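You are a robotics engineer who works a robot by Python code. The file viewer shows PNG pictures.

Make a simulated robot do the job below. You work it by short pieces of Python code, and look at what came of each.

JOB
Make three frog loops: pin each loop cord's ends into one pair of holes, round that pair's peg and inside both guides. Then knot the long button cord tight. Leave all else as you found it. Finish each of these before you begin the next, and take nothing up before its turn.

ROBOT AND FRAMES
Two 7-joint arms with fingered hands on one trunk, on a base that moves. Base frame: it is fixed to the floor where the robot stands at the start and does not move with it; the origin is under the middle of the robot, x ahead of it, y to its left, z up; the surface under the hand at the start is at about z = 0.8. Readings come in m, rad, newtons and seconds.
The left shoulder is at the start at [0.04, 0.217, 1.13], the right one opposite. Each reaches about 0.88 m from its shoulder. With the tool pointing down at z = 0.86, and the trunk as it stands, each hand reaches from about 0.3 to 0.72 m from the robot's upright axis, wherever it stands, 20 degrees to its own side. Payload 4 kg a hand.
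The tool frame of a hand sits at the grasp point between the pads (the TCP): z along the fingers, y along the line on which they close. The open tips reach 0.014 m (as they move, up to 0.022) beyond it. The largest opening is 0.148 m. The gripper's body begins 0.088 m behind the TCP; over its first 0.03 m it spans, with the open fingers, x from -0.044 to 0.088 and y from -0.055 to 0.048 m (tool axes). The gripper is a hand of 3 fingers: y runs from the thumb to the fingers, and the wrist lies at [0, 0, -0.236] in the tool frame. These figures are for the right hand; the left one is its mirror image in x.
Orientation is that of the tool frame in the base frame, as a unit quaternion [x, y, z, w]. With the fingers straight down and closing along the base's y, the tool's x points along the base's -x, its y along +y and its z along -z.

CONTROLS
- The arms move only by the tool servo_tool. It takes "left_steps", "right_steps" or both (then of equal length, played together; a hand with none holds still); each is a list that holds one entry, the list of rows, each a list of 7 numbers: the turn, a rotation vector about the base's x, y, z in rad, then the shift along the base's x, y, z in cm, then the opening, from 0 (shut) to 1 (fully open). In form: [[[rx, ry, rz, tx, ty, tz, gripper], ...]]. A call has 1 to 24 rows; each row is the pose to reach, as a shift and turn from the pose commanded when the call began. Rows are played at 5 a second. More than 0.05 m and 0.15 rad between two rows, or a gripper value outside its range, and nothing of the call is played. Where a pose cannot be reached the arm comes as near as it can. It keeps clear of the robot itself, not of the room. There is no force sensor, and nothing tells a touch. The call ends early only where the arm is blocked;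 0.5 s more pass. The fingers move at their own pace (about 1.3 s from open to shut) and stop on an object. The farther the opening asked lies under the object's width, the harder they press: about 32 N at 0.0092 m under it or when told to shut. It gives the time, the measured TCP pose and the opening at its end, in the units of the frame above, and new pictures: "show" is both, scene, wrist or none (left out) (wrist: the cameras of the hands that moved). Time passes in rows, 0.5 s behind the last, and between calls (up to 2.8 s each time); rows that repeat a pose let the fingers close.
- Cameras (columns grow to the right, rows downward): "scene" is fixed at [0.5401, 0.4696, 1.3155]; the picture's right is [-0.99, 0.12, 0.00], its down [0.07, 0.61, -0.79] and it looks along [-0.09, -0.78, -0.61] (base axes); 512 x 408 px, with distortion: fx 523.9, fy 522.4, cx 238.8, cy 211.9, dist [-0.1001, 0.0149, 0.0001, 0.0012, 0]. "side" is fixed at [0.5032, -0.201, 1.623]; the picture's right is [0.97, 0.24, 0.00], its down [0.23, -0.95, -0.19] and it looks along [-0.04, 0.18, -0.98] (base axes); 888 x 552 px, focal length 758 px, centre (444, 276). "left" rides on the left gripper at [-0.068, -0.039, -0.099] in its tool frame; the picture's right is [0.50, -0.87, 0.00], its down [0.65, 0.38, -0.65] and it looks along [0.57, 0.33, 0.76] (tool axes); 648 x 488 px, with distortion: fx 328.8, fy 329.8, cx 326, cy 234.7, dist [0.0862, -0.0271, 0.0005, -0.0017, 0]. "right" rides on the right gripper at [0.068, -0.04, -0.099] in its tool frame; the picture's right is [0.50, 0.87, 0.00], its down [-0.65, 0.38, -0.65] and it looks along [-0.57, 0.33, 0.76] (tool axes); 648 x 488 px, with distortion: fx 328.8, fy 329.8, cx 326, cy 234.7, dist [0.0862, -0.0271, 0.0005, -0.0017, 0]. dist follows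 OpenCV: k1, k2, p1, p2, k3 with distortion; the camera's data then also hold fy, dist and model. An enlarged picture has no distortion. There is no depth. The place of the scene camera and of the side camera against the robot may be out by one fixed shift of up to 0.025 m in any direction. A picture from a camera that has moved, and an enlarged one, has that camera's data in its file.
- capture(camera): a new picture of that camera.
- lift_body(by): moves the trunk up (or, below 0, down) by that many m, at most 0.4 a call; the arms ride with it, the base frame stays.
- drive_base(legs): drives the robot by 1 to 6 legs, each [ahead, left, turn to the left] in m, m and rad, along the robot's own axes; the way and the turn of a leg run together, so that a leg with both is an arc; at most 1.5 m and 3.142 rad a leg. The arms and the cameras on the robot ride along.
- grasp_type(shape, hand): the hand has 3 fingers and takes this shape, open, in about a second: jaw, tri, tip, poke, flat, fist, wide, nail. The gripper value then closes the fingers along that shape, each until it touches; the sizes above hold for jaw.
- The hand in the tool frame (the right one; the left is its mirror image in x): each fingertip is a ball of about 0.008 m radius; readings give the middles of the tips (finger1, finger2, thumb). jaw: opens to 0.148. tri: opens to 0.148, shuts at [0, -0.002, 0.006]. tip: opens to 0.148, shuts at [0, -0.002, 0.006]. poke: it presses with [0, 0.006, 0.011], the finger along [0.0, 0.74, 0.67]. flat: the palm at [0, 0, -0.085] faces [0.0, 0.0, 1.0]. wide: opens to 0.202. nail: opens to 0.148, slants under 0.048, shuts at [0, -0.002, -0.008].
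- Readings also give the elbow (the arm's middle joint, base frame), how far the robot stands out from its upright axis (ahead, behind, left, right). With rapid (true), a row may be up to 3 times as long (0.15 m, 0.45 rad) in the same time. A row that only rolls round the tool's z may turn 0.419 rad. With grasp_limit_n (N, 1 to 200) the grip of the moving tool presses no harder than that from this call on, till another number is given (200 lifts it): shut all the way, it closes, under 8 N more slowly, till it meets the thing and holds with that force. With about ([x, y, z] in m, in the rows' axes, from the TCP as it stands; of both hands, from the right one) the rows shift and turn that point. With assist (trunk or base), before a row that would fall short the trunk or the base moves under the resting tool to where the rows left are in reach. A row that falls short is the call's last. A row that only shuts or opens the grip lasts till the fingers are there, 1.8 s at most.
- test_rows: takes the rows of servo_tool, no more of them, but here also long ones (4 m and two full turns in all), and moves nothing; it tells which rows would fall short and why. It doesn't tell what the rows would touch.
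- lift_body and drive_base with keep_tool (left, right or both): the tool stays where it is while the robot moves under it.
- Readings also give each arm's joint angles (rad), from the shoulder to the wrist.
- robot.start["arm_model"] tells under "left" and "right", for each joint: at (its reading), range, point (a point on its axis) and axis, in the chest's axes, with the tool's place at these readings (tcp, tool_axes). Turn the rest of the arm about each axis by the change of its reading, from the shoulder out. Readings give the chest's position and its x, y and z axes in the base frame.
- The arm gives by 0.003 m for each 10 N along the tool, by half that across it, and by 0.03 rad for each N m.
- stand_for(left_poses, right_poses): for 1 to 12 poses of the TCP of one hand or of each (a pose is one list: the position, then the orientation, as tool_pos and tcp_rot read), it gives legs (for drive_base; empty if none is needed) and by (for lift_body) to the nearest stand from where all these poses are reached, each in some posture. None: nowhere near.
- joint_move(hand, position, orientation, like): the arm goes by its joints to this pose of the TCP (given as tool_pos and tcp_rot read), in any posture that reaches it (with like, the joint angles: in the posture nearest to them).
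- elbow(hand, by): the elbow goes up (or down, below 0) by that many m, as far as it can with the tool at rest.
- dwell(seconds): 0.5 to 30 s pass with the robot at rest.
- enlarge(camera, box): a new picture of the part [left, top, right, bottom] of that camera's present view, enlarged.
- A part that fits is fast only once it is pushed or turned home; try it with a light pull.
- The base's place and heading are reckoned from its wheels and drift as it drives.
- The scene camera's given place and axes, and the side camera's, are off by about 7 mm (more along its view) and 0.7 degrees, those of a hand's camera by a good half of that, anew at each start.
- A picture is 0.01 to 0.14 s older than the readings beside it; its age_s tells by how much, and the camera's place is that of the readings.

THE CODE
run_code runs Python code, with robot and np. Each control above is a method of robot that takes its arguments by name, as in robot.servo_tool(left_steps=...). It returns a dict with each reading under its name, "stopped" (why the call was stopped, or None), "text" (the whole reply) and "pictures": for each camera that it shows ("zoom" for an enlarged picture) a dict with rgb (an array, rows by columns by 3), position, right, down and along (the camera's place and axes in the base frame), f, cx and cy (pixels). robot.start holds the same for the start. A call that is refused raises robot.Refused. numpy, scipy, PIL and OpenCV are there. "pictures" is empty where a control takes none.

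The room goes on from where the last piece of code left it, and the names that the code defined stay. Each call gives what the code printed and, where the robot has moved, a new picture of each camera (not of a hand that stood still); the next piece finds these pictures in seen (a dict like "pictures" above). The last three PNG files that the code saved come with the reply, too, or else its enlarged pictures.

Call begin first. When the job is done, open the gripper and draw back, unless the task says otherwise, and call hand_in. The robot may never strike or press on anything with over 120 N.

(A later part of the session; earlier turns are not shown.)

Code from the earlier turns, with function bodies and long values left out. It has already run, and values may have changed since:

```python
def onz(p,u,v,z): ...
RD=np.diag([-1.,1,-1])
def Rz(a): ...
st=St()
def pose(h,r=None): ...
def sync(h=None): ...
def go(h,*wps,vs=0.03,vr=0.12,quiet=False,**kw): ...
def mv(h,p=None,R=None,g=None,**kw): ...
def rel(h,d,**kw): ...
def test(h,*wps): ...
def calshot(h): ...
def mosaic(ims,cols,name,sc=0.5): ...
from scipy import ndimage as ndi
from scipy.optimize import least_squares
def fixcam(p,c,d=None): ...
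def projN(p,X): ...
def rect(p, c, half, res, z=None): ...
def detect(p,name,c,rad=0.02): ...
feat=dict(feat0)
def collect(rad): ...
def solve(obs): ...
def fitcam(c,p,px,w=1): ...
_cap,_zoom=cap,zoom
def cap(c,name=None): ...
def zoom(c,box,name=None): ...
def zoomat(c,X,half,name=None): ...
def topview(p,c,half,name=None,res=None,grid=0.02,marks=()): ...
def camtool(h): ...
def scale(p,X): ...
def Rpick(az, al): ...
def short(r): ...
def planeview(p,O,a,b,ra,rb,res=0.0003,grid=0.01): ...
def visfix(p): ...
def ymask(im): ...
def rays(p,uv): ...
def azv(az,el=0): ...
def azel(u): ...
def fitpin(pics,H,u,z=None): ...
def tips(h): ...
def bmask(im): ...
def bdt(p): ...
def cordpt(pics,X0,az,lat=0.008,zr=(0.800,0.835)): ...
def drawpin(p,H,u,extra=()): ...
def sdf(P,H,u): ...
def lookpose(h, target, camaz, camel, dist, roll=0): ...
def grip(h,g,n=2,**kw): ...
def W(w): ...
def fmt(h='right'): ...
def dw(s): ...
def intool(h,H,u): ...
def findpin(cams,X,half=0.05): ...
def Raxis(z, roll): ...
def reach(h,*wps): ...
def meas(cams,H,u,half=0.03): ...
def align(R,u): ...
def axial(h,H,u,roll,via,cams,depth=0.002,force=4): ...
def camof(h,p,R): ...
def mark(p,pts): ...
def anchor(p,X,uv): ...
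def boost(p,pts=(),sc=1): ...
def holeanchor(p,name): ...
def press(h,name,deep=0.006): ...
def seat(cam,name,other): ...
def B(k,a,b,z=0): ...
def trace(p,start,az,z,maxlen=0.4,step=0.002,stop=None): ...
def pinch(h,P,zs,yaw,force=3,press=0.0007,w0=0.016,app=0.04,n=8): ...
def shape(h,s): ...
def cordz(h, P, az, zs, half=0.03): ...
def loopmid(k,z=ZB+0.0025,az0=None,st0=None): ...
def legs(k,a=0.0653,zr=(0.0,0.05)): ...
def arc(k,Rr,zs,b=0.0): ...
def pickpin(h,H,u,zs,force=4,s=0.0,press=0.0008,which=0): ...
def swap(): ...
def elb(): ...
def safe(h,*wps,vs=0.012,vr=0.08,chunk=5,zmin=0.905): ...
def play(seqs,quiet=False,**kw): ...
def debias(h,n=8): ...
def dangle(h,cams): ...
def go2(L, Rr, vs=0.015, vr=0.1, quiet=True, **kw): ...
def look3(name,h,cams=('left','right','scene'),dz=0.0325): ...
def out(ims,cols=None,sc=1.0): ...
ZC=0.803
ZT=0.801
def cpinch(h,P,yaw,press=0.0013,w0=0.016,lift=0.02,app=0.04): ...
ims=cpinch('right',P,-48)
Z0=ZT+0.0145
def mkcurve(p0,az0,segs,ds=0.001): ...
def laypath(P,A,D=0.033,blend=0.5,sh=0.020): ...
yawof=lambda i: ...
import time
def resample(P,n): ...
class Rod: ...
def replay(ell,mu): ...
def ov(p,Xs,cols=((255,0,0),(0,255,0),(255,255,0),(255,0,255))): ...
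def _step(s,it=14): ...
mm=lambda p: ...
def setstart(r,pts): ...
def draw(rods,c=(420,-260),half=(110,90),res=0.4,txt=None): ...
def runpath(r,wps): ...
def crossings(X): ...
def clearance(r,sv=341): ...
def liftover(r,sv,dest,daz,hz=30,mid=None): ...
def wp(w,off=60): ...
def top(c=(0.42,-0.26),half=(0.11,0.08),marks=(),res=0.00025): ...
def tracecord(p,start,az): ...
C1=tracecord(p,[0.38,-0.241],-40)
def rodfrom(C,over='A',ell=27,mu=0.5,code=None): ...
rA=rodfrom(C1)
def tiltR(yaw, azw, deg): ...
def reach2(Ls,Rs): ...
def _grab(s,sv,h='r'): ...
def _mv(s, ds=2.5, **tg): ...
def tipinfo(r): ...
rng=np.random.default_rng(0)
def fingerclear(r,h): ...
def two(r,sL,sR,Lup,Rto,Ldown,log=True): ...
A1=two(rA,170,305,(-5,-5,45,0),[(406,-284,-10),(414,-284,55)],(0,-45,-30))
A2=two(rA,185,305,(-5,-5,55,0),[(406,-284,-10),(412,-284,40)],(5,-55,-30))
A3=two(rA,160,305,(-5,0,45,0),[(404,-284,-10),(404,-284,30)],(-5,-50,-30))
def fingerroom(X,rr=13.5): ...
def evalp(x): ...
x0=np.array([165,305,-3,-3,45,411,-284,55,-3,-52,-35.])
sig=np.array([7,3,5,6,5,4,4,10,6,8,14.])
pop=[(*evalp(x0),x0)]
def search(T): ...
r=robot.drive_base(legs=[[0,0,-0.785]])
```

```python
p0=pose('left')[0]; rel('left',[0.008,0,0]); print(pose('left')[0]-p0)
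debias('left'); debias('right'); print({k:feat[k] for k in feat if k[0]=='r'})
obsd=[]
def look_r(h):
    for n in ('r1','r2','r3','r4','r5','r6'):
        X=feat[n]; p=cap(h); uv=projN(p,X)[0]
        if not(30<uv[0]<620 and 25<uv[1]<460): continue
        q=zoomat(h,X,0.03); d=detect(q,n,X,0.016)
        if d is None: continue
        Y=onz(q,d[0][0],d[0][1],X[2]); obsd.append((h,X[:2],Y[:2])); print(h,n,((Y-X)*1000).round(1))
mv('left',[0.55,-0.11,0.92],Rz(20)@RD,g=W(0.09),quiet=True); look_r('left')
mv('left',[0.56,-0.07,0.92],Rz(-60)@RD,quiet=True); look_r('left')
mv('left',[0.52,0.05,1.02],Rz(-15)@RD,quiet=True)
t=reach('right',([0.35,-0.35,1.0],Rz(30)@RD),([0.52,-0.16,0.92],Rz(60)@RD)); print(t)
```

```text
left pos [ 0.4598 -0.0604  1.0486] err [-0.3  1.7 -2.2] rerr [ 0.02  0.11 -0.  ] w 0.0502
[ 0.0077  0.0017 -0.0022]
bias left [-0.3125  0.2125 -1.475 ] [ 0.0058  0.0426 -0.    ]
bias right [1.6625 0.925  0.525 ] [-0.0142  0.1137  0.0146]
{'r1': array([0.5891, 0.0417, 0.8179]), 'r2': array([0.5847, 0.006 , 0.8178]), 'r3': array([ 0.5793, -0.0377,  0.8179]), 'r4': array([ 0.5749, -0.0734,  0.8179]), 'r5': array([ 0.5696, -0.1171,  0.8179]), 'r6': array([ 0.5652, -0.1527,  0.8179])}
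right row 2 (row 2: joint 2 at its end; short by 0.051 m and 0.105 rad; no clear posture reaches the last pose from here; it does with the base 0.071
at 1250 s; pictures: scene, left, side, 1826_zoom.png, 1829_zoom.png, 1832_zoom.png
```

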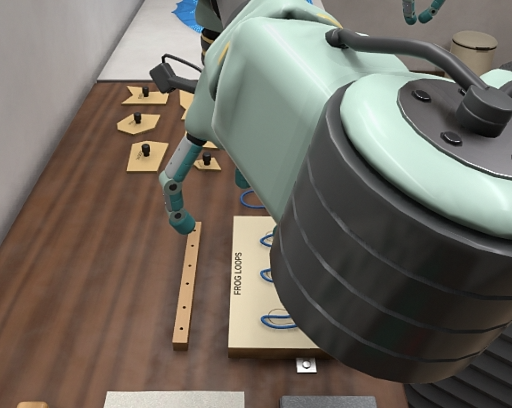

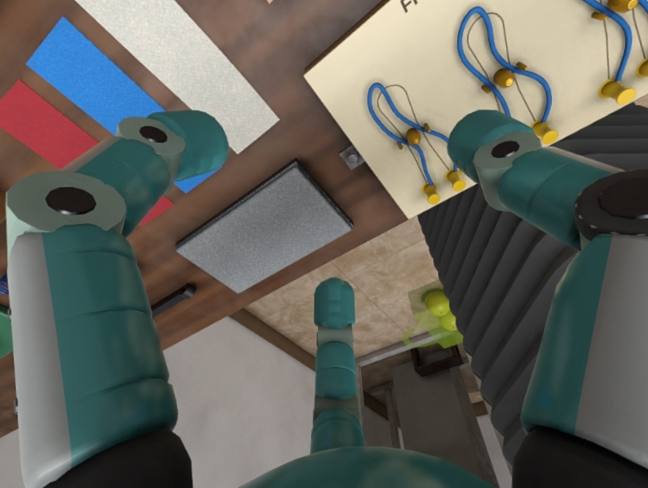

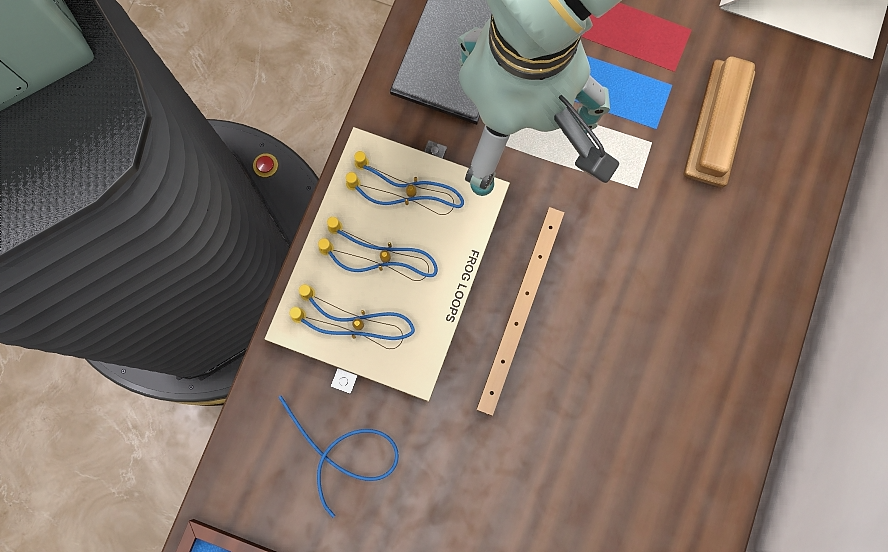

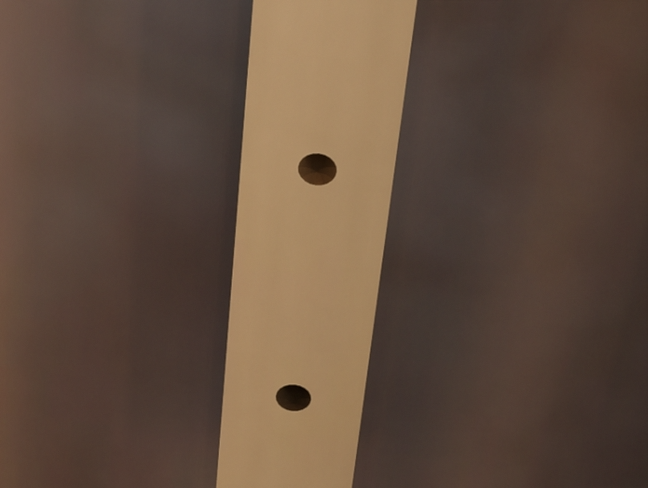

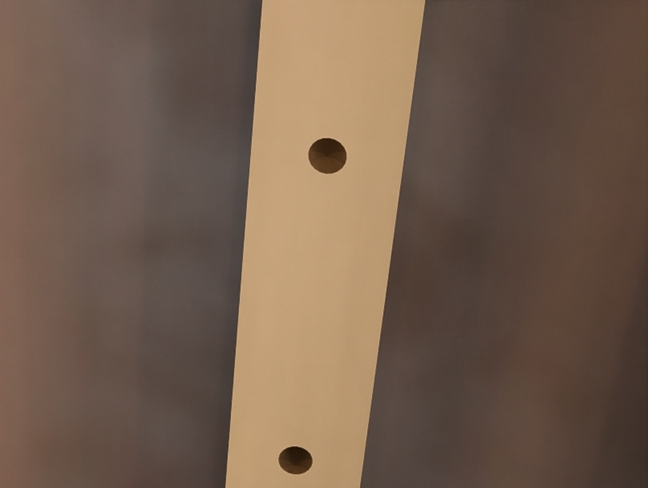

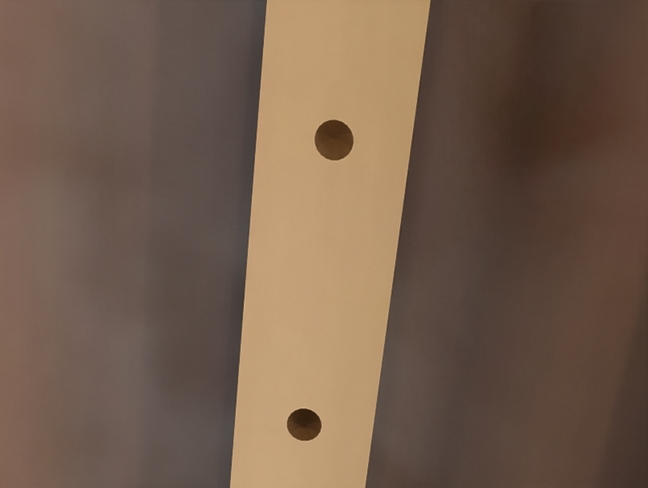

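```python
def look_r(h):
    for n in ('r1','r2','r3','r4','r5','r6'):
        X=feat[n]; p=cap(h); uv=projN(p,X)[0]
        if not(30<uv[0]<620 and 25<uv[1]<460): continue
        q=zoomat(h,X,0.035); d=detect(q,n,X,0.025)
        if d is None: continue
        Y=onz(q,d[0][0],d[0][1],X[2]); obsd.append((h,X[:2],Y[:2])); print(h,n,((Y-X)*1000).round(1))
mv('left',[0.56,-0.07,0.92],Rz(-60)@RD,quiet=True); look_r('left')
mv('left',[0.55,-0.11,0.92],Rz(20)@RD,quiet=True); look_r('left')
mv('left',[0.44,-0.25,0.90],Rz(20)@RD,g=W(0.13),quiet=True); a=zoomat('left',[0.43,-0.26,ZC],0.09); print(elb())
mv('left',[0.52,-0.06,1.0],Rz(0)@RD,g=W(0.03),quiet=True)
t=reach('right',([0.3,-0.38,1.0],Rz(30)@RD),([0.42,-0.28,0.90],Rz(0)@RD)); print(t); assert t=='ok'
go('right',([0.3,-0.38,1.0],Rz(30)@RD,W(0.13)),([0.42,-0.28,0.90],Rz(0)@RD),quiet=True); b=zoomat('right',[0.43,-0.26,ZC],0.09); print(elb())
mk=[tuple(q)+(0.0004,) for q in C1[::3]]
out([topview(x,[0.42,-0.26,ZC],(0.11,0.08),res=0.00025,grid=0.02,marks=mk) for x in (a,b)],2,1)
```

```text
left r1 [ -0.  -11.8   0. ]
left r2 [ -0.8 -11.7   0. ]
left r3 [ -1.6 -11.5   0. ]
left r4 [ -2.3 -11.4   0. ]
left r1 [  1.  -14.4   0. ]
left r2 [  0.4 -14.2   0. ]
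left r3 [ -0.4 -14.1   0. ]
left r4 [ -1.1 -13.9   0. ]
left r5 [ -1.9 -13.7   0. ]
left r6 [ -3.1 -13.8   0. ]
{'left': [0.5296, 0.0087, 1.2098], 'right': [-0.15, -0.535, 1.2679]}
ok
{'left': [0.5285, 0.2207, 1.2562], 'right': [0.1653, -0.4034, 1.1704]}
at 1263 s; pictures: scene, right, left, side, v69.png
```

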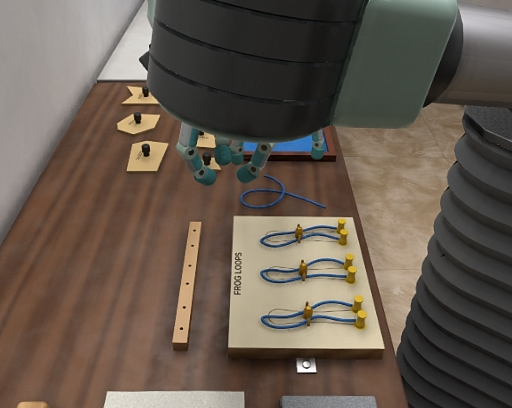

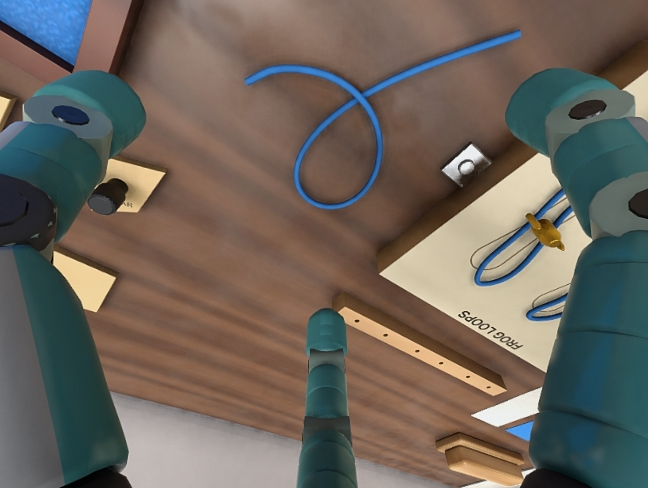

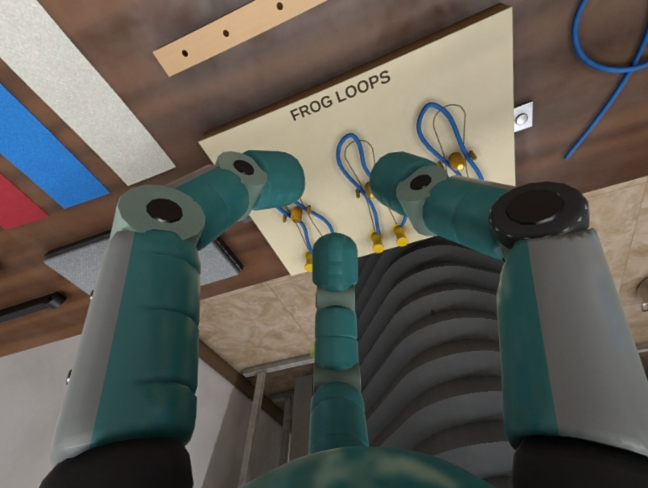

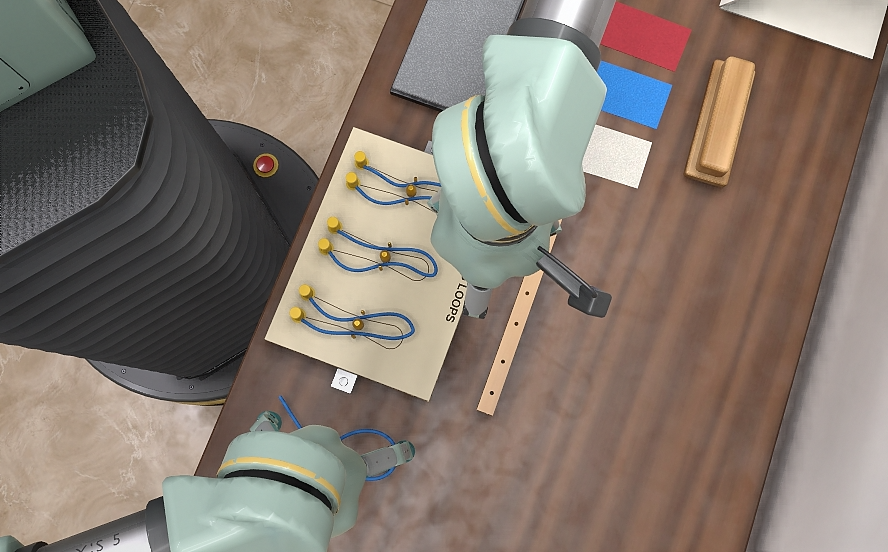

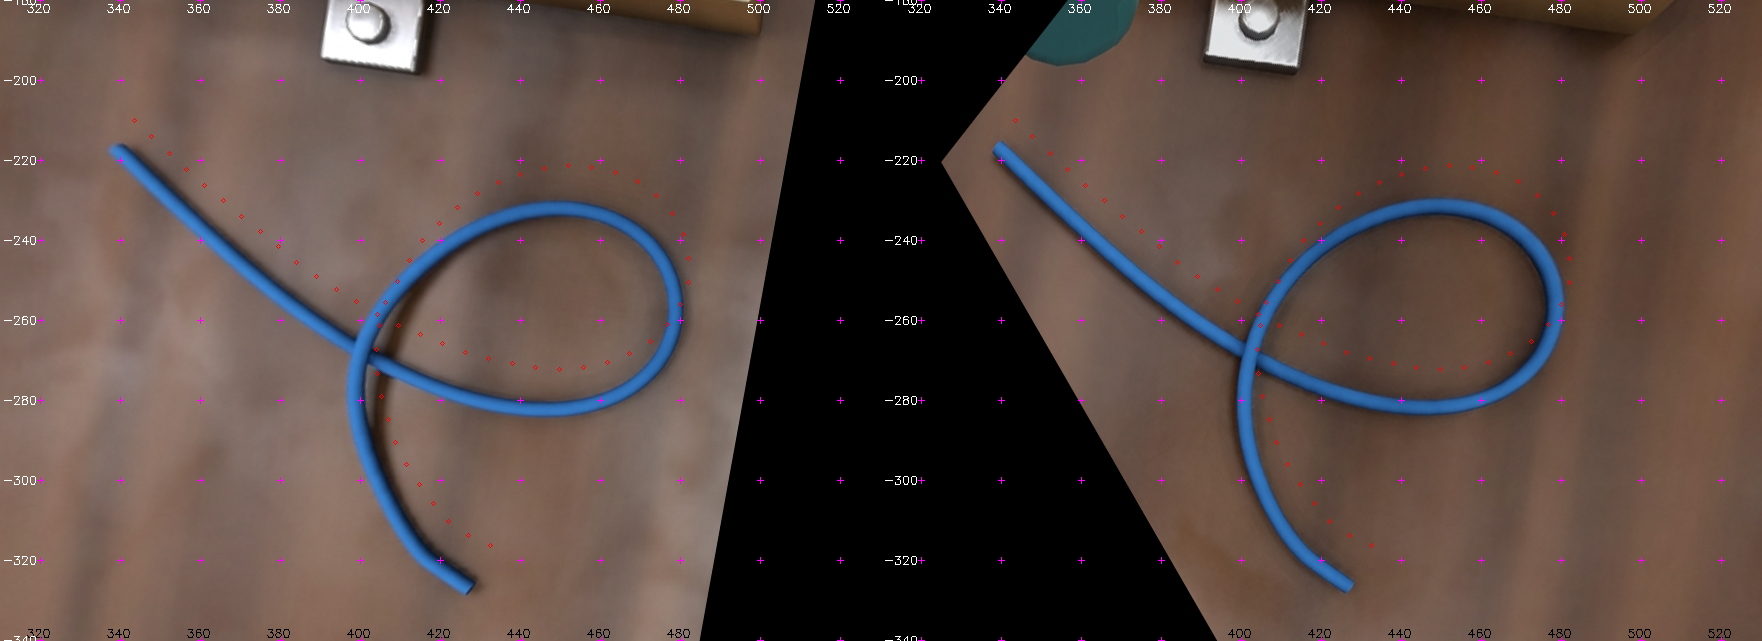

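```python
from scipy.spatial import cKDTree
Ca=tracecord(a,[0.38,-0.253],-40); Cb=tracecord(b,[0.38,-0.253],-40); print(len(Ca),len(Cb))
tr=[cKDTree(resample(c,3500)) for c in (Ca,Cb)]
def T2(x,P): c,s_=np.cos(x[2]),np.sin(x[2]); return P@np.array([[c,s_],[-s_,c]])+x[:2]
def f(x): return np.r_[np.concatenate([t.query(T2(x,C1[3:-3]))[0] for t in tr]),np.concatenate([T2(x,o[1])-o[2] for o in obsd])]*1000
sol=least_squares(f,[0.001,0,-0.021],loss='soft_l1',f_scale=0.5,x_scale=[1e-3,1e-3,2e-3]); ODO=sol.x; print(ODO[:2]*1000,np.degrees(ODO[2]),np.median(abs(sol.fun)))
_fixcam0=fixcam
def fixcam(p,c,d=None):
    q=_fixcam0(p,c,d)
    if c in('side','scene'):
        R=Rz(np.degrees(ODO[2])); q['position']=R@q['position']+[ODO[0],ODO[1],0]
        for k in('right','down','along'): q[k]=R@q[k]
    return q
print(cap('side')['position'],_cap('side',None)['position'])
C2=T2(ODO,C1); rA=rodfrom(C2)
for sv in (155,162,170,300,305,310):
    t=rA.at(sv+3)-rA.at(sv-3); print(sv,rA.at(sv).round(1),round(np.degrees(np.arctan2(t[1],t[0]))))
PR=np.array([0.402,-0.290,Z0]); PL=np.array([0.477,-0.266,Z0])
for tl in (25,35,45):
  for yR,yL in ((-15,0),(105,0),(105,60),(45,30),(45,-30)):
    print(tl,yR,yL,reach2([([0.52,-0.2,0.95],Rz(yL)@RD,0.1),(PL+[0,0,0.04],Rz(yL)@RD,0.1),(PL,Rz(yL)@RD,0.1)],[(PR+[0,0,0.03],tiltR(yR,205,tl)),(PR,tiltR(yR,205,tl)),(PR,tiltR(yR,205,tl))])[:170])
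```

```text
177 176
[ 0.5028 -2.4694] -0.981234040597164 0.2799447328131772
[ 0.5139 -0.2111  1.6403] [ 0.5032 -0.2007  1.623 ]
155 [ 471.6 -272.9    2. ] 47
162 [ 475.7 -267.2    2. ] 63
170 [ 478.  -259.7    2. ] 83
300 [ 401.1 -286.8    3.6] -80
305 [ 402.2 -291.7    3. ] -76
310 [ 403.7 -296.4    2.5] -71
25 -15 0 ok
25 105 0 ok
25 105 60 ok
25 45 30 ok
25 45 -30 ok
35 -15 0 ok
35 105 0 ok
35 105 60 ok
35 45 30 ok
35 45 -30 ok
45 -15 0 ok
45 105 0 ok
45 105 60 ok
45 45 30 ok
45 45 -30 ok
at 1263 s; pictures: scene, side
```

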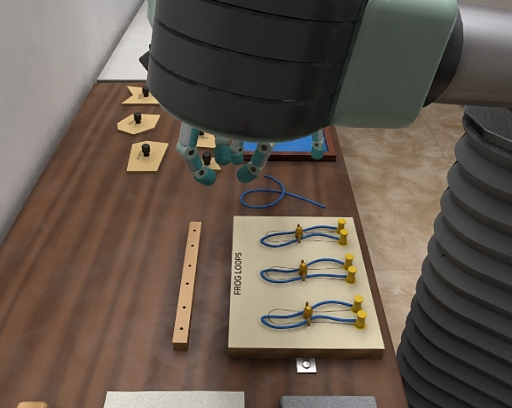

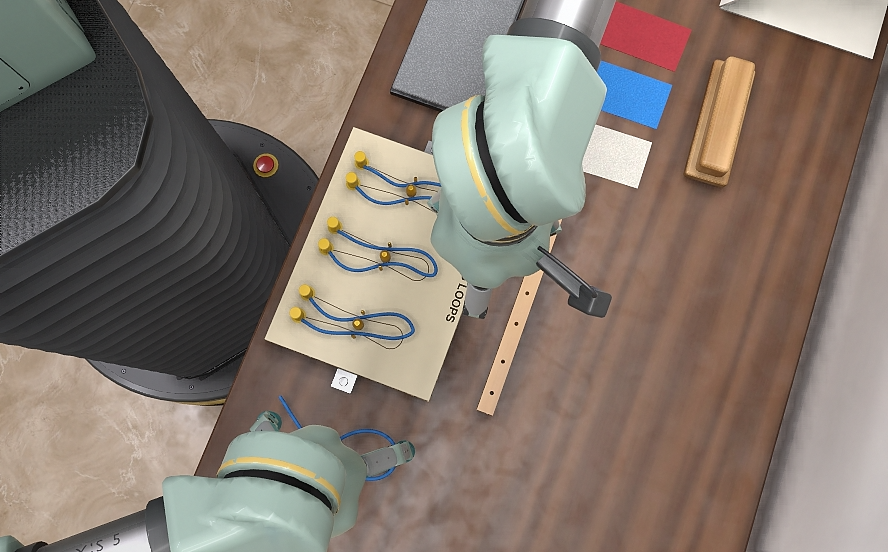

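```python
def spheres(h,p,R,w=0.0):
    S=[]; ex_=(w/2+0.003)*1000 if w>0 else 0
    for a_ in (-90,30,150):
        for (r_,z_,rad),k in zip([(5,6,9),(14,-1,10),(23,-9,11),(32,-23,11.5),(41,-38,13),(39,-58,13),(37,-78,13),(35,-98,14)],[1,.95,.9,.75,.6,.45,.25,.1]):
            S.append([*(azv(a_)[:2]*(r_+k*ex_)),z_,rad])
    s_=1 if h=='right' else -1
    S+=[[0,0,-122,47],[0,0,-150,45],[0,0,-190,42],[0,0,-236,65],[72*s_,-42,-108,22],[52*s_,-30,-135,12]]
    S=np.array(S)/1000; return np.array(p)+S[:,:3]@R.T,S[:,3]
def hclear(L,Rr):
    a_,ra=spheres('left',*L); b_,rb=spheres('right',*Rr); D=np.linalg.norm(a_[:,None]-b_[None],axis=2)-ra[:,None]-rb[None]
    i,j=np.unravel_index(D.argmin(),D.shape); return round(D.min()*1000,1),int(i),int(j)
def envclear(h,p,R,w=0.0):
    c,r_=spheres(h,p,R,w); hgt=np.full(len(c),ZT)
    hgt[(c[:,1]+r_>-0.188)&(c[:,0]-r_<0.58)]=ZT+0.022; hgt[(c[:,1]+r_>-0.14)&(c[:,0]-r_<0.48)]=ZT+0.044
    hgt[(c[:,1]-r_<-0.37)&(c[:,0]-r_<0.48)]=ZT+0.028; hgt[np.hypot(c[:,0]-0.527,c[:,1]+0.378)<r_+0.012]=ZT+0.034
    d=c[:,2]-r_-hgt; return round(d.min()*1000,1),int(d.argmin())
def hp(q,yaw,azw=0,tl=0):
    # pose whose pinch point is at q (mm, z over the table)
    R=tiltR(yaw,azw,tl); return np.array([q[0]/1000,q[1]/1000,ZT+q[2]/1000])-R[:,2]*0.0125,R
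for sv,zz,dx in ((163,9,0),(163,9,8),(155,9,12),(163,20,0)):
    r=rA.copy(); aL=r.grab(sv,'l'); p=r.at(sv); r.mv(l=(p[0]+dx*0.3,p[1],zz,aL)); r.mv(l=(p[0]+dx,p[1]+dx*0.3,zz,aL)); r.settle()
    q=r.at(303); t=r.at(306)-r.at(300); aR=np.degrees(np.arctan2(t[1],t[0])); pl=r.at(sv); print(sv,zz,dx,'R',q.round(),round(aR),'dist',np.linalg.norm((pl-q)[:2]).round(),crossings(r.X))
    for azw,tl in ((5,35),(5,45),(-15,45),(25,45)):
        L=hp(pl,aL-180,azw,tl); print('   ',azw,tl,envclear('left',*L),[hclear((*L,0),(*hp((q[0],q[1],2),aR+60+dy),0.012)) for dy in (-15,0,15)])
```

```text
163 9 0 R [ 402. -290.    3.] -77 dist 78.0 [(78, 280, 'Aover')]
    5 35 (np.float64(2.8), 8) [(np.float64(20.9), 2, 20), (np.float64(12.7), 2, 20), (np.float64(9.3), 3, 20)]
    5 45 (np.float64(-0.9), 10) [(np.float64(23.9), 2, 20), (np.float64(16.3), 2, 20), (np.float64(14.2), 2, 20)]
    -15 45 (np.float64(2.2), 9) [(np.float64(18.0), 2, 20), (np.float64(11.7), 2, 20), (np.float64(11.7), 2, 20)]
    25 45 (np.float64(-2.8), 10) [(np.float64(28.0), 18, 20), (np.float64(19.8), 2, 20), (np.float64(15.7), 2, 20)]
163 9 8 R [ 405. -289.    3.] -84 dist 82.0 [(78, 280, 'Aover')]
    5 35 (np.float64(2.8), 8) [(np.float64(25.7), 28, 24), (np.float64(19.5), 2, 20), (np.float64(14.4), 2, 20)]
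    5 45 (np.float64(-0.9), 10) [(np.float64(31.9), 2, 20), (np.float64(23.0), 2, 20), (np.float64(18.7), 2, 20)]
    -15 45 (np.float64(2.2), 9) [(np.float64(25.9), 2, 20), (np.float64(18.0), 2, 20), (np.float64(15.4), 2, 20)]
    25 45 (np.float64(-2.9), 10) [(np.float64(34.0), 18, 20), (np.float64(26.7), 2, 20), (np.float64(20.8), 2, 20)]
155 9 12 R [ 409. -289.    3.] -89 dist 77.0 [(78, 280, 'Aover')]
    5 35 (np.float64(2.1), 9) [(np.float64(11.1), 28, 24), (np.float64(11.1), 28, 24), (np.float64(11.1), 28, 24)]
    5 45 (np.float64(-2.8), 10) [(np.float64(24.5), 18, 20), (np.float64(22.2), 18, 20), (np.float64(20.3), 2, 20)]
    -15 45 (np.float64(-0.7), 10) [(np.float64(24.4), 18, 20), (np.float64(21.2), 2, 20), (np.float64(16.0), 2, 20)]
    25 45 (np.float64(-3.0), 10) [(np.float64(24.5), 18, 20), (np.float64(20.4), 18, 20), (np.float64(22.4), 18, 20)]
163 20 0 R [ 403. -289.    3.] -78 dist 77.0 [(78, 280, 'Aover')]
    5 35 (np.float64(13.8), 8) [(np.float64(18.8), 2, 20), (np.float64(9.7), 2, 20), (np.float64(6.1), 2, 20)]
    5 45 (np.float64(10.1), 10) [(np.float64(21.9), 1, 20), (np.float64(13.6), 2, 20), (np.float64(10.9), 2, 20)]
    -15 45 (np.float64(13.2), 9) [(np.float64(16.1), 2, 20), (np.float64(9.1), 2, 20), (np.float64(8.7), 2, 20)]
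    25 45 (np.float64(8.1), 10) [(np.float64(23.1), 17, 20), (np.float64(16.5), 2, 20), (np.float64(11.6), 2, 20)]
at 1263 s; pictures: none, as the robot has not moved
```

```python
def cordfix(h,P,az,z=ZC,lat=0.007):
    q=zoomat(h,[P[0],P[1],z],0.04); pts=[]
    for s_ in (-0.004,0,0.004):
        L=np.arange(-lat,lat,0.0001); X=np.array([P[0],P[1],z])+s_*azv(az)+L[:,None]*azv(az+90)
        v=ndi.map_coordinates(bdt(q),projN(q,X).T[::-1],order=1,cval=-50)*scale(q,X.mean(0)); i=np.argmax(v); pts.append((X[i],L[i],v[i]))
    print('lateral',[round(x[1]*1000,1) for x in pts],'halfwidth',[round(x[2]*1000,1) for x in pts]); return pts[1][0][:2],q
def cpinch(h,P,az,yaw,press=0.0013,w0=0.016,lift=0.008,app=0.025,off=0.0,fix=True,z=ZC):
    mv(h,[P[0],P[1],Z0+app],Rz(yaw)@RD,g=W(max(w0,0.02)),quiet=True,vs=0.015,grasp_limit_n=200)
    if fix:
        P2,q=cordfix(h,P,az,z)
        if np.linalg.norm(P2-P[:2])<0.004: P=P2
    P=np.array(P[:2])+off*azv(az+90)[:2]
    mv(h,[P[0],P[1],Z0+0.008],g=W(w0),vs=0.008,quiet=True); mv(h,[P[0],P[1],Z0-press],vs=0.003)
    a=zoomat(h,[P[0],P[1],ZT+0.003],0.035)
    grip(h,0,n=5,grasp_limit_n=200); print(fmt(h)); a2=zoomat(h,[P[0],P[1],ZT+0.003],0.035)
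    if lift: rel(h,[0,0,lift+press],vs=0.003,quiet=True); print(fmt(h))
    return P,[a,a2,zoomat(h,[P[0],P[1],ZT+0.003+lift],0.035)]
mv('right',[0.31,-0.37,0.95],Rz(-18)@RD,g=W(0.02),quiet=True)
PLp=rA.at(163)[:2]/1000; t=reach('left',([0.50,-0.2,0.95],Rz(-60)@RD),([PLp[0],PLp[1],0.86],Rz(-115)@RD),([PLp[0],PLp[1],Z0],None),hp((482,-264,12),-115,10,40),hp((478,-262,42),-115,10,40),hp((478,-305,10),-145,0,40)); print(t); assert t=='ok'
go('left',([0.50,-0.2,0.95],Rz(-60)@RD),([PLp[0],PLp[1],0.87],Rz(-115)@RD),quiet=True); print(elb(),st.r['left_joint angles'])
PLp,ims=cpinch('left',PLp,65,-115,lift=0.010); out(ims+[zoomat('scene',[0.44,-0.27,0.81],0.07)],2,0.9)
```

```text
left row 6 (row 6: joint 7 at its end; short by 0.053 m and 0.489 rad; another posture does; with assist the robot looks for a place from which the ro
Traceback (most recent call last):
  File "code158", line 19, in <module>
    PLp=rA.at(163)[:2]/1000; t=reach('left',([0.50,-0.2,0.95],Rz(-60)@RD),([PLp[0],PLp[1],0.86],Rz(-115)@RD),([PLp[0],PLp[1],Z0],None),hp((482,-264,12),-115,10,40),hp((478,-262,42),-115,10,40),hp((478,-305,10),-145,0,40)); print(t); assert t=='ok'
                                                                                                                                                                                                                                                ^^^^^^^
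AssertionError
at 1266 s; pictures: scene, right, side
```

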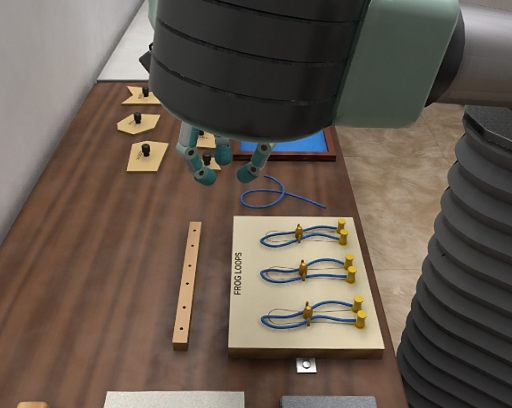

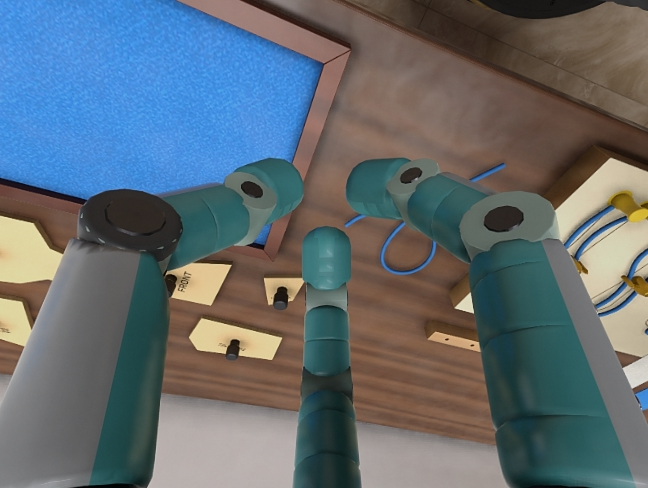

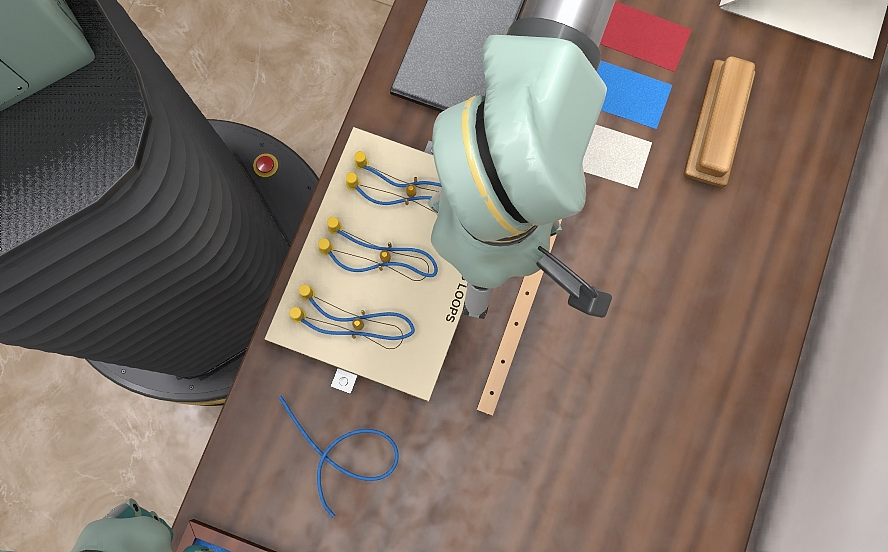

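```python
go('left',([0.50,-0.2,0.95],Rz(-60)@RD),([PLp[0],PLp[1],0.87],Rz(-115)@RD),quiet=True); print(elb(),st.r['left_joint angles'])
for yw,azw,tl in ((-115,0,40),(-130,0,40),(-145,0,40),(-145,20,40),(-145,20,30),(-145,0,0)):
    print(yw,azw,tl,reach('left',([PLp[0],PLp[1],Z0],None),hp((482,-264,12),-115,10,20),hp((482,-264,12),-115,10,40),hp((478,-262,42),-115,10,40),hp((478,-285,25),(yw-115)/2,azw,tl),hp((478,-305,10),yw,azw,tl)))
```

```text
{'left': [0.5221, -0.0072, 1.2167], 'right': [0.0566, -0.499, 1.1992]} [1.731, 0.497, -2.053, 1.639, -1.834, 1.367, -2.089]
-115 0 40 left row 5, 6 (row 5: joint 7 at its end; short by 0.024 m and 0.105 rad; another posture does; with assist the robot looks for a place from which the
-130 0 40 left row 5, 6 (row 5: joint 7 at its end; short by 0.028 m and 0.14 rad; another posture does; with assist the robot looks for a place from which the 
-145 0 40 left row 5, 6 (row 5: joint 7 at its end; short by 0.028 m and 0.227 rad; another posture does; with assist the robot looks for a place from which the
-145 20 40 left row 5, 6 (row 5: joint 7 at its end; short by 0.024 m and 0.279 rad; another posture does; with assist the robot looks for a place from which the
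-145 20 30 left row 6 (row 6: joint 7 at its end; short by 0.023 m and 0.262 rad; another posture does; with assist the robot looks for a place from which the ro
-145 0 0 ok
at 1270 s; pictures: scene, left, side
```

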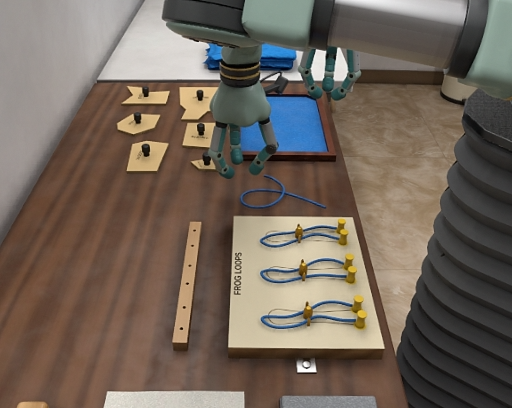

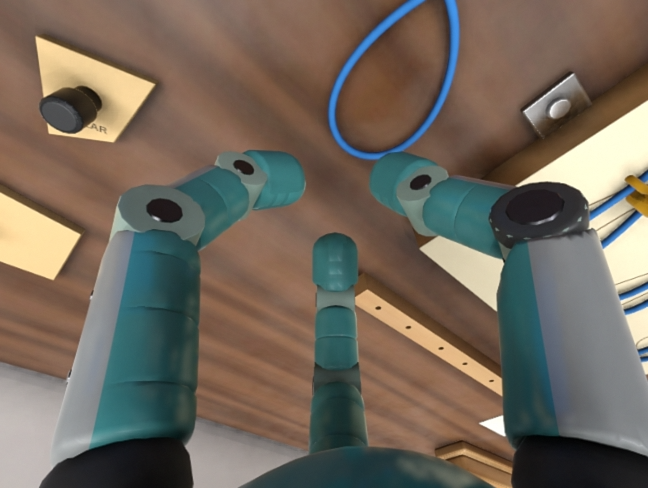

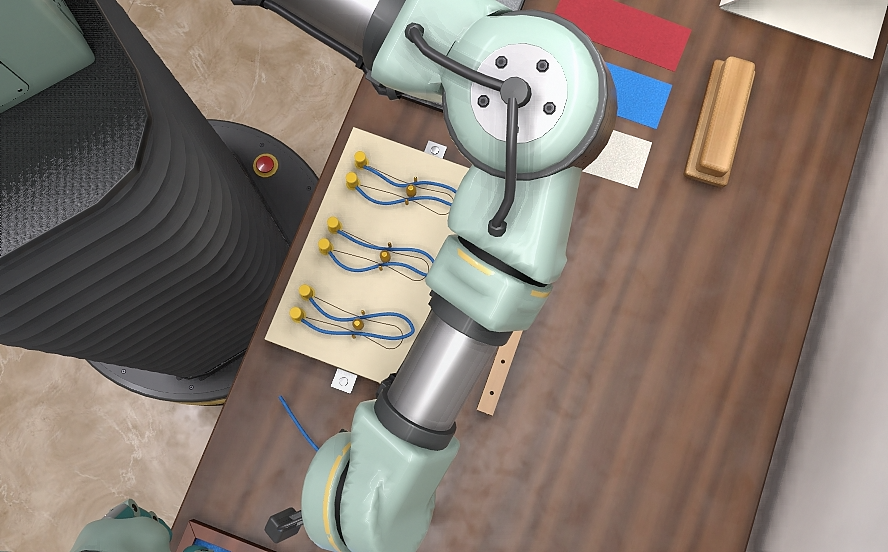

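```python
for azw,tl in ((25,38),(35,38),(50,38)):
    print(azw,tl,envclear('left',*hp((482,-264,14),-115,azw,tl)),reach('left',([PLp[0],PLp[1],Z0],None),hp((482,-264,12),-115,azw,20),hp((482,-264,14),-115,azw,tl),hp((474,-250,42),-105,azw,tl),hp((484,-265,25),-120,azw,tl),hp((484,-280,14),-135,azw,tl)))
def evalp(x):
    sR,ux,uy,uz,ua,rx,ry,ra,dx,dy,da=x; sn=[]
    r=rL.copy(); aL=r.azs['l']; aR=r.grab(sR,'r'); pR=r.at(sR); hc=[]
    def chk(): hc.append(hclear((*hp(r.holds['l'][1],r.azs['l']-180,35,38),0),(*hp(r.holds['r'][1],r.azs['r']+60-25*min(1,(r.azs['r']-aR)/30)),0))[0])
    r.mv(3.5,l=(ux,uy,uz,aL+ua))
    for k in (1,2,3): r.mv(3,r=(pR[0]+(rx-pR[0])*k/3,pR[1]+(ry-pR[1])*k/3,2.5,aR+(ra-aR)*k/3)); chk()
    sn.append(r.X.copy()); fc=fingerclear(r,'r')
    r.mv(3,l=(dx,dy,uz*0.6,aL+da)); r.mv(3,l=(dx,dy,14,aL+da)); chk(); sn.append(r.X.copy()); fc=min(fc,fingerclear(r,'r'))
    r.release('r'); r.mv(3,l=(dx,dy,2.5,aL+da)); r.release('l'); sn.append(r.X.copy()); ok,cr,cl=tipinfo(r); fr=fingerroom(r.X)
    ins=350-cr[1][1] if ok else 0
    sc=(fr[0]+0.25*min(ins,38) if ok else -10)+min(fc,0)*0.7+min(min(hc)-8,0)*0.6
    return sc,(ok,ins,fr,fc,min(hc)),sn
rL=rA.copy(); aL=rL.grab(163,'l'); rL.mv(l=(482,-264,14,aL)); rL.settle()
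x0=np.array([302,468,-250,42,5,412,-292,72,483,-272,-10.]); sig=np.array([2.5,5,6,5,10,5,4,10,5,7,14.])
pop=[(*evalp(x0),x0)]; print(pop[0][:2]); search(150)
out(draw(sum([a[2] for a in pop[:3]],[]),c=(420,-275),half=(90,75),res=0.46),3,1)
```

```text
25 38 (np.float64(6.0), 10) left row 6 (row 6: joint 7 at its end; short by 0.015 m and 0.209 rad; another posture does; with assist the robot looks for a place from which the ro
35 38 (np.float64(5.8), 10) left row 6 (row 6: joint 7 at its end; short by 0.008 m and 0.122 rad; another posture does; with assist the robot looks for a place from which the ro
50 38 (np.float64(6.3), 10) ok
(-10.0, (False, 0, (9.7, (341, -1, -15)), 3.3, np.float64(11.5)))
49
21.4 (True, 36, (12.4, (341, -1, 15)), 0.7, np.float64(11.9)) [298.0, 459.0, -233.0, 47.0, -15.0, 406.0, -283.0, 47.0, 474.0, -273.0, 6.0]
20.9 (True, 36, (12.3, (341, -1, 15)), 0.3, np.float64(7.4)) [299.0, 461.0, -242.0, 44.0, -19.0, 408.0, -284.0, 60.0, 481.0, -276.0, -1.0]
19.4 (True, 36, (10.4, (338, -1, -15)), 2.0, np.float64(14.6)) [296.0, 467.0, -240.0, 43.0, -2.0, 404.0, -283.0, 43.0, 480.0, -278.0, 19.0]
19.3 (True, 36, (10.3, (338, -1, 0)), 1.2, np.float64(10.4)) [297.0, 463.0, -239.0, 41.0, -4.0, 412.0, -288.0, 50.0, 482.0, -283.0, -1.0]
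19.3 (True, 36, (11.2, (341, -1, 15)), -1.2, np.float64(7.9)) [297.0, 463.0, -243.0, 37.0, -15.0, 407.0, -283.0, 46.0, 480.0, -282.0, 4.0]
19.0 (True, 40, (11.1, (338, -1, -15)), -2.1, np.float64(7.7)) [299.0, 467.0, -241.0, 44.0, -15.0, 410.0, -283.0, 51.0, 480.0, -284.0, -4.0]
at 1270 s; pictures: scene, side, v70.png
```

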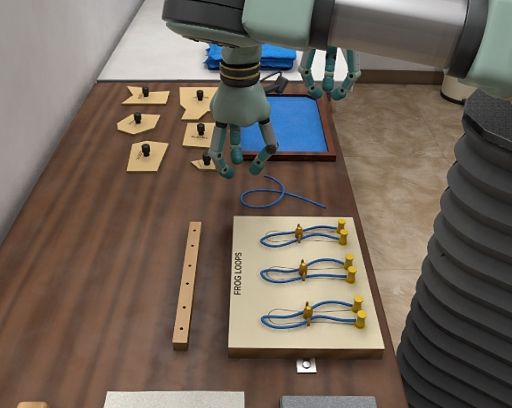

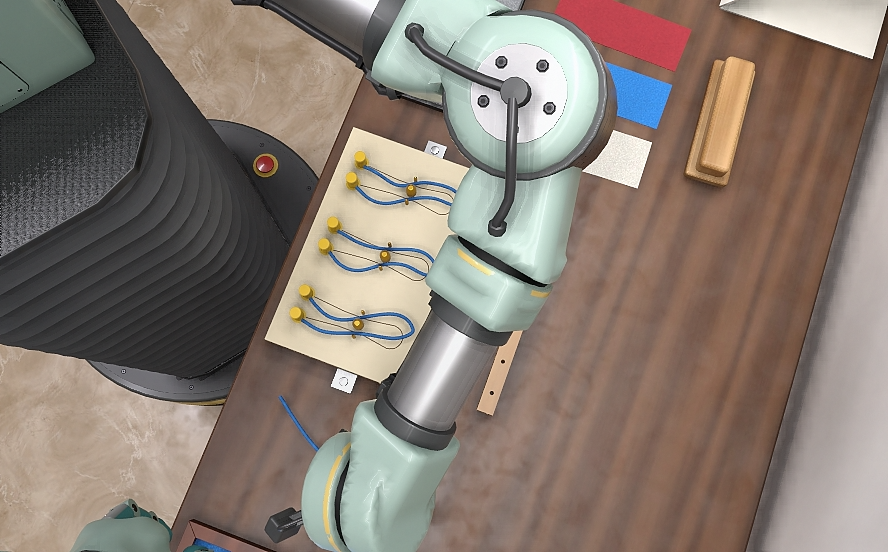

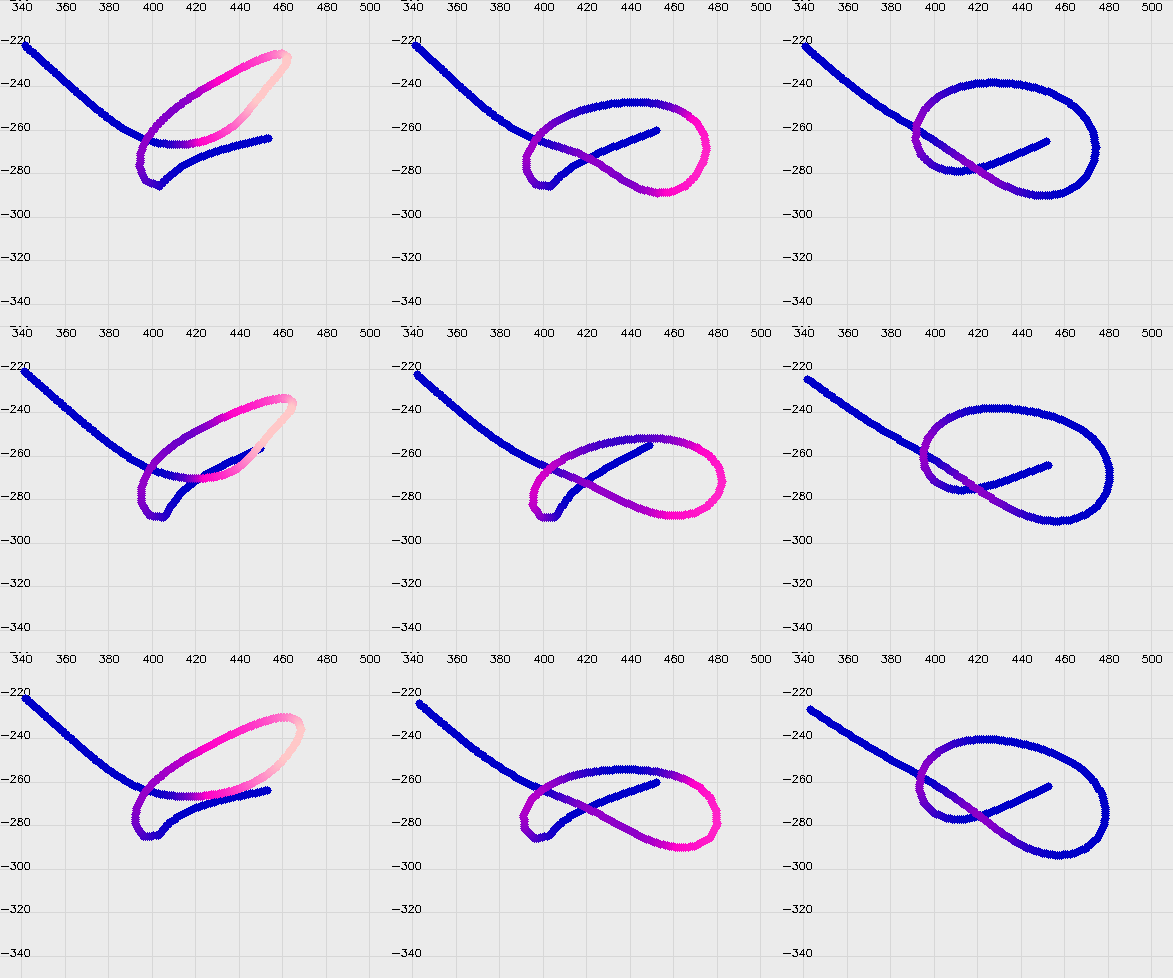

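```python
PLp,ims=cpinch('left',PLp,65,-115,lift=0.012); print(PLp)
out(ims+[zoomat('scene',[0.44,-0.27,0.81],0.07)],2,0.9)
```

```text
lateral [np.float64(2.2), np.float64(1.8), np.float64(2.1)] halfwidth [np.float64(1.9), np.float64(1.8), np.float64(1.8)]
left pos [ 0.4761 -0.2659  0.8153] err [ 1.6712 -0.3691  1.1   ] rerr [-0.03  0.25 -0.32] w 0.0154
r [5.9 5.1 2. ] z [7.1 7.7 5.1] w 0.0
r [5.8 5.7 5.1] z [6.6 5.7 6.5] w 0.0
[ 0.4744 -0.2655]
scale 0.9
at 1278 s; pictures: scene, left, side, v71.png
```

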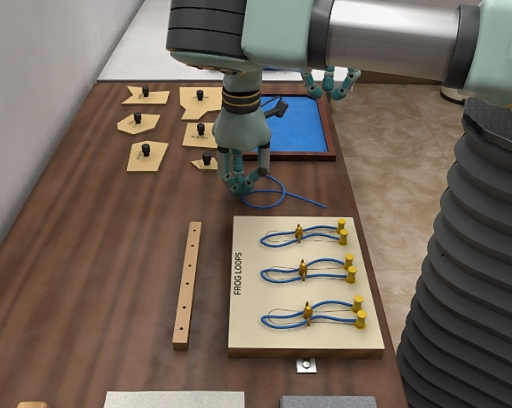

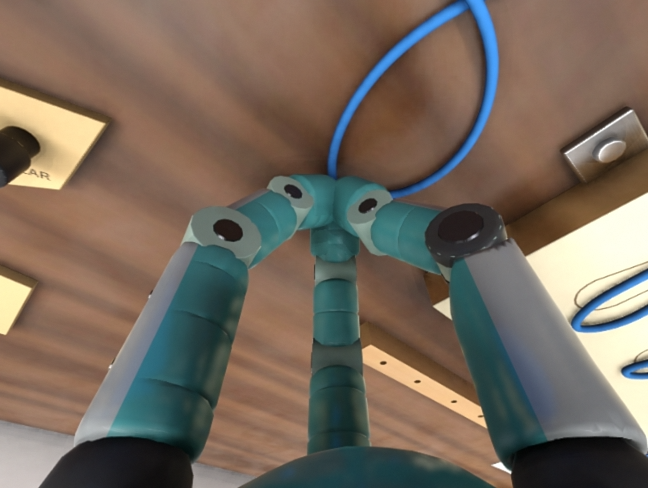

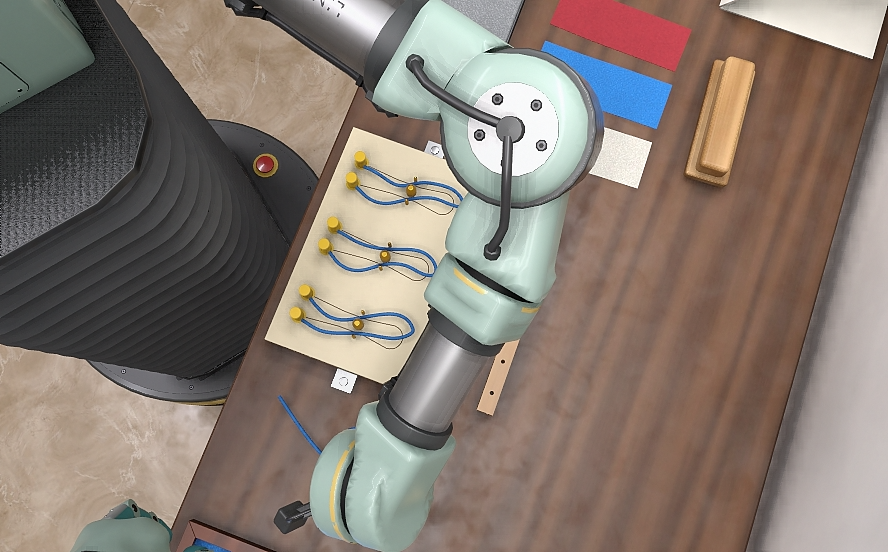

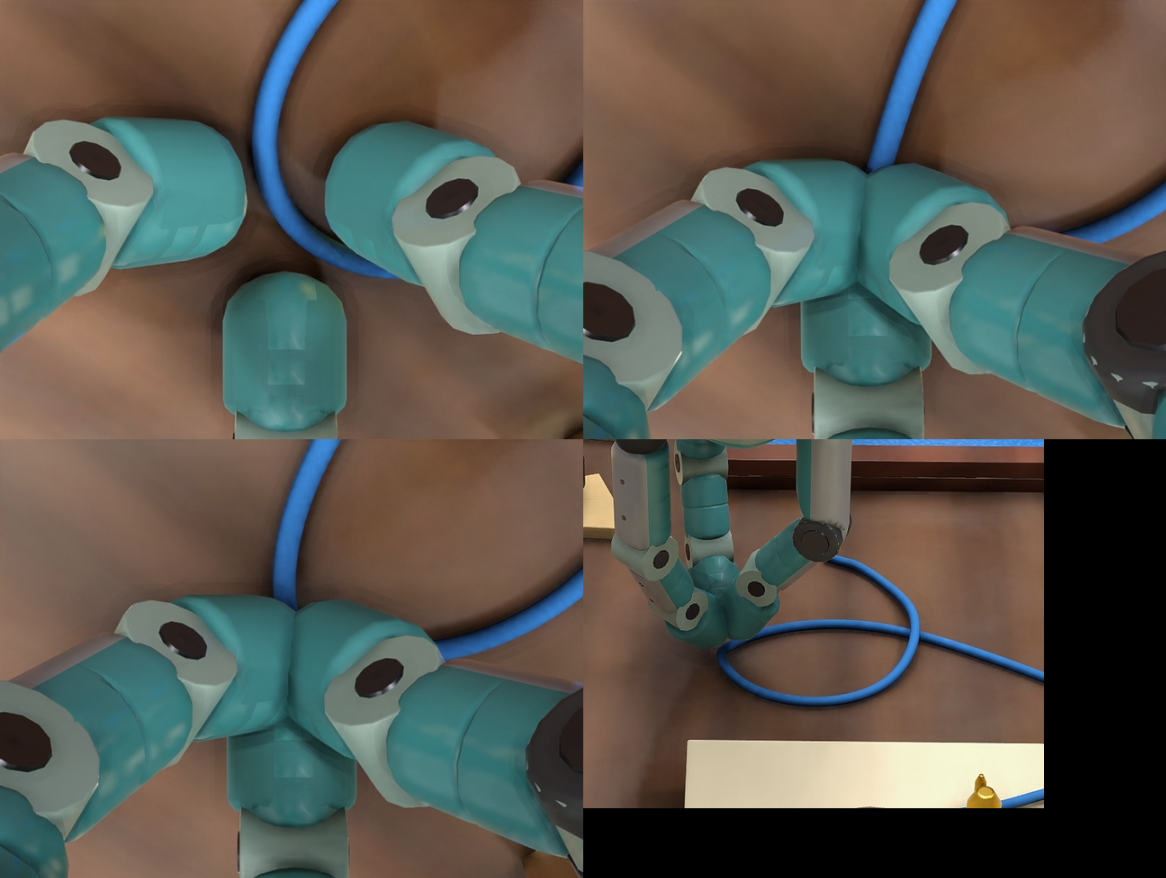

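```python
rel('left',[0,0,0.008],vs=0.004,quiet=True)
a=zoomat('scene',[0.45,-0.265,0.81],0.05); b=zoomat('left',[0.46,-0.265,ZC],0.05)
out([a,b],2,1.3)
```

```text
scale 1.3
at 1282 s; pictures: scene, left, side, v72.png
```

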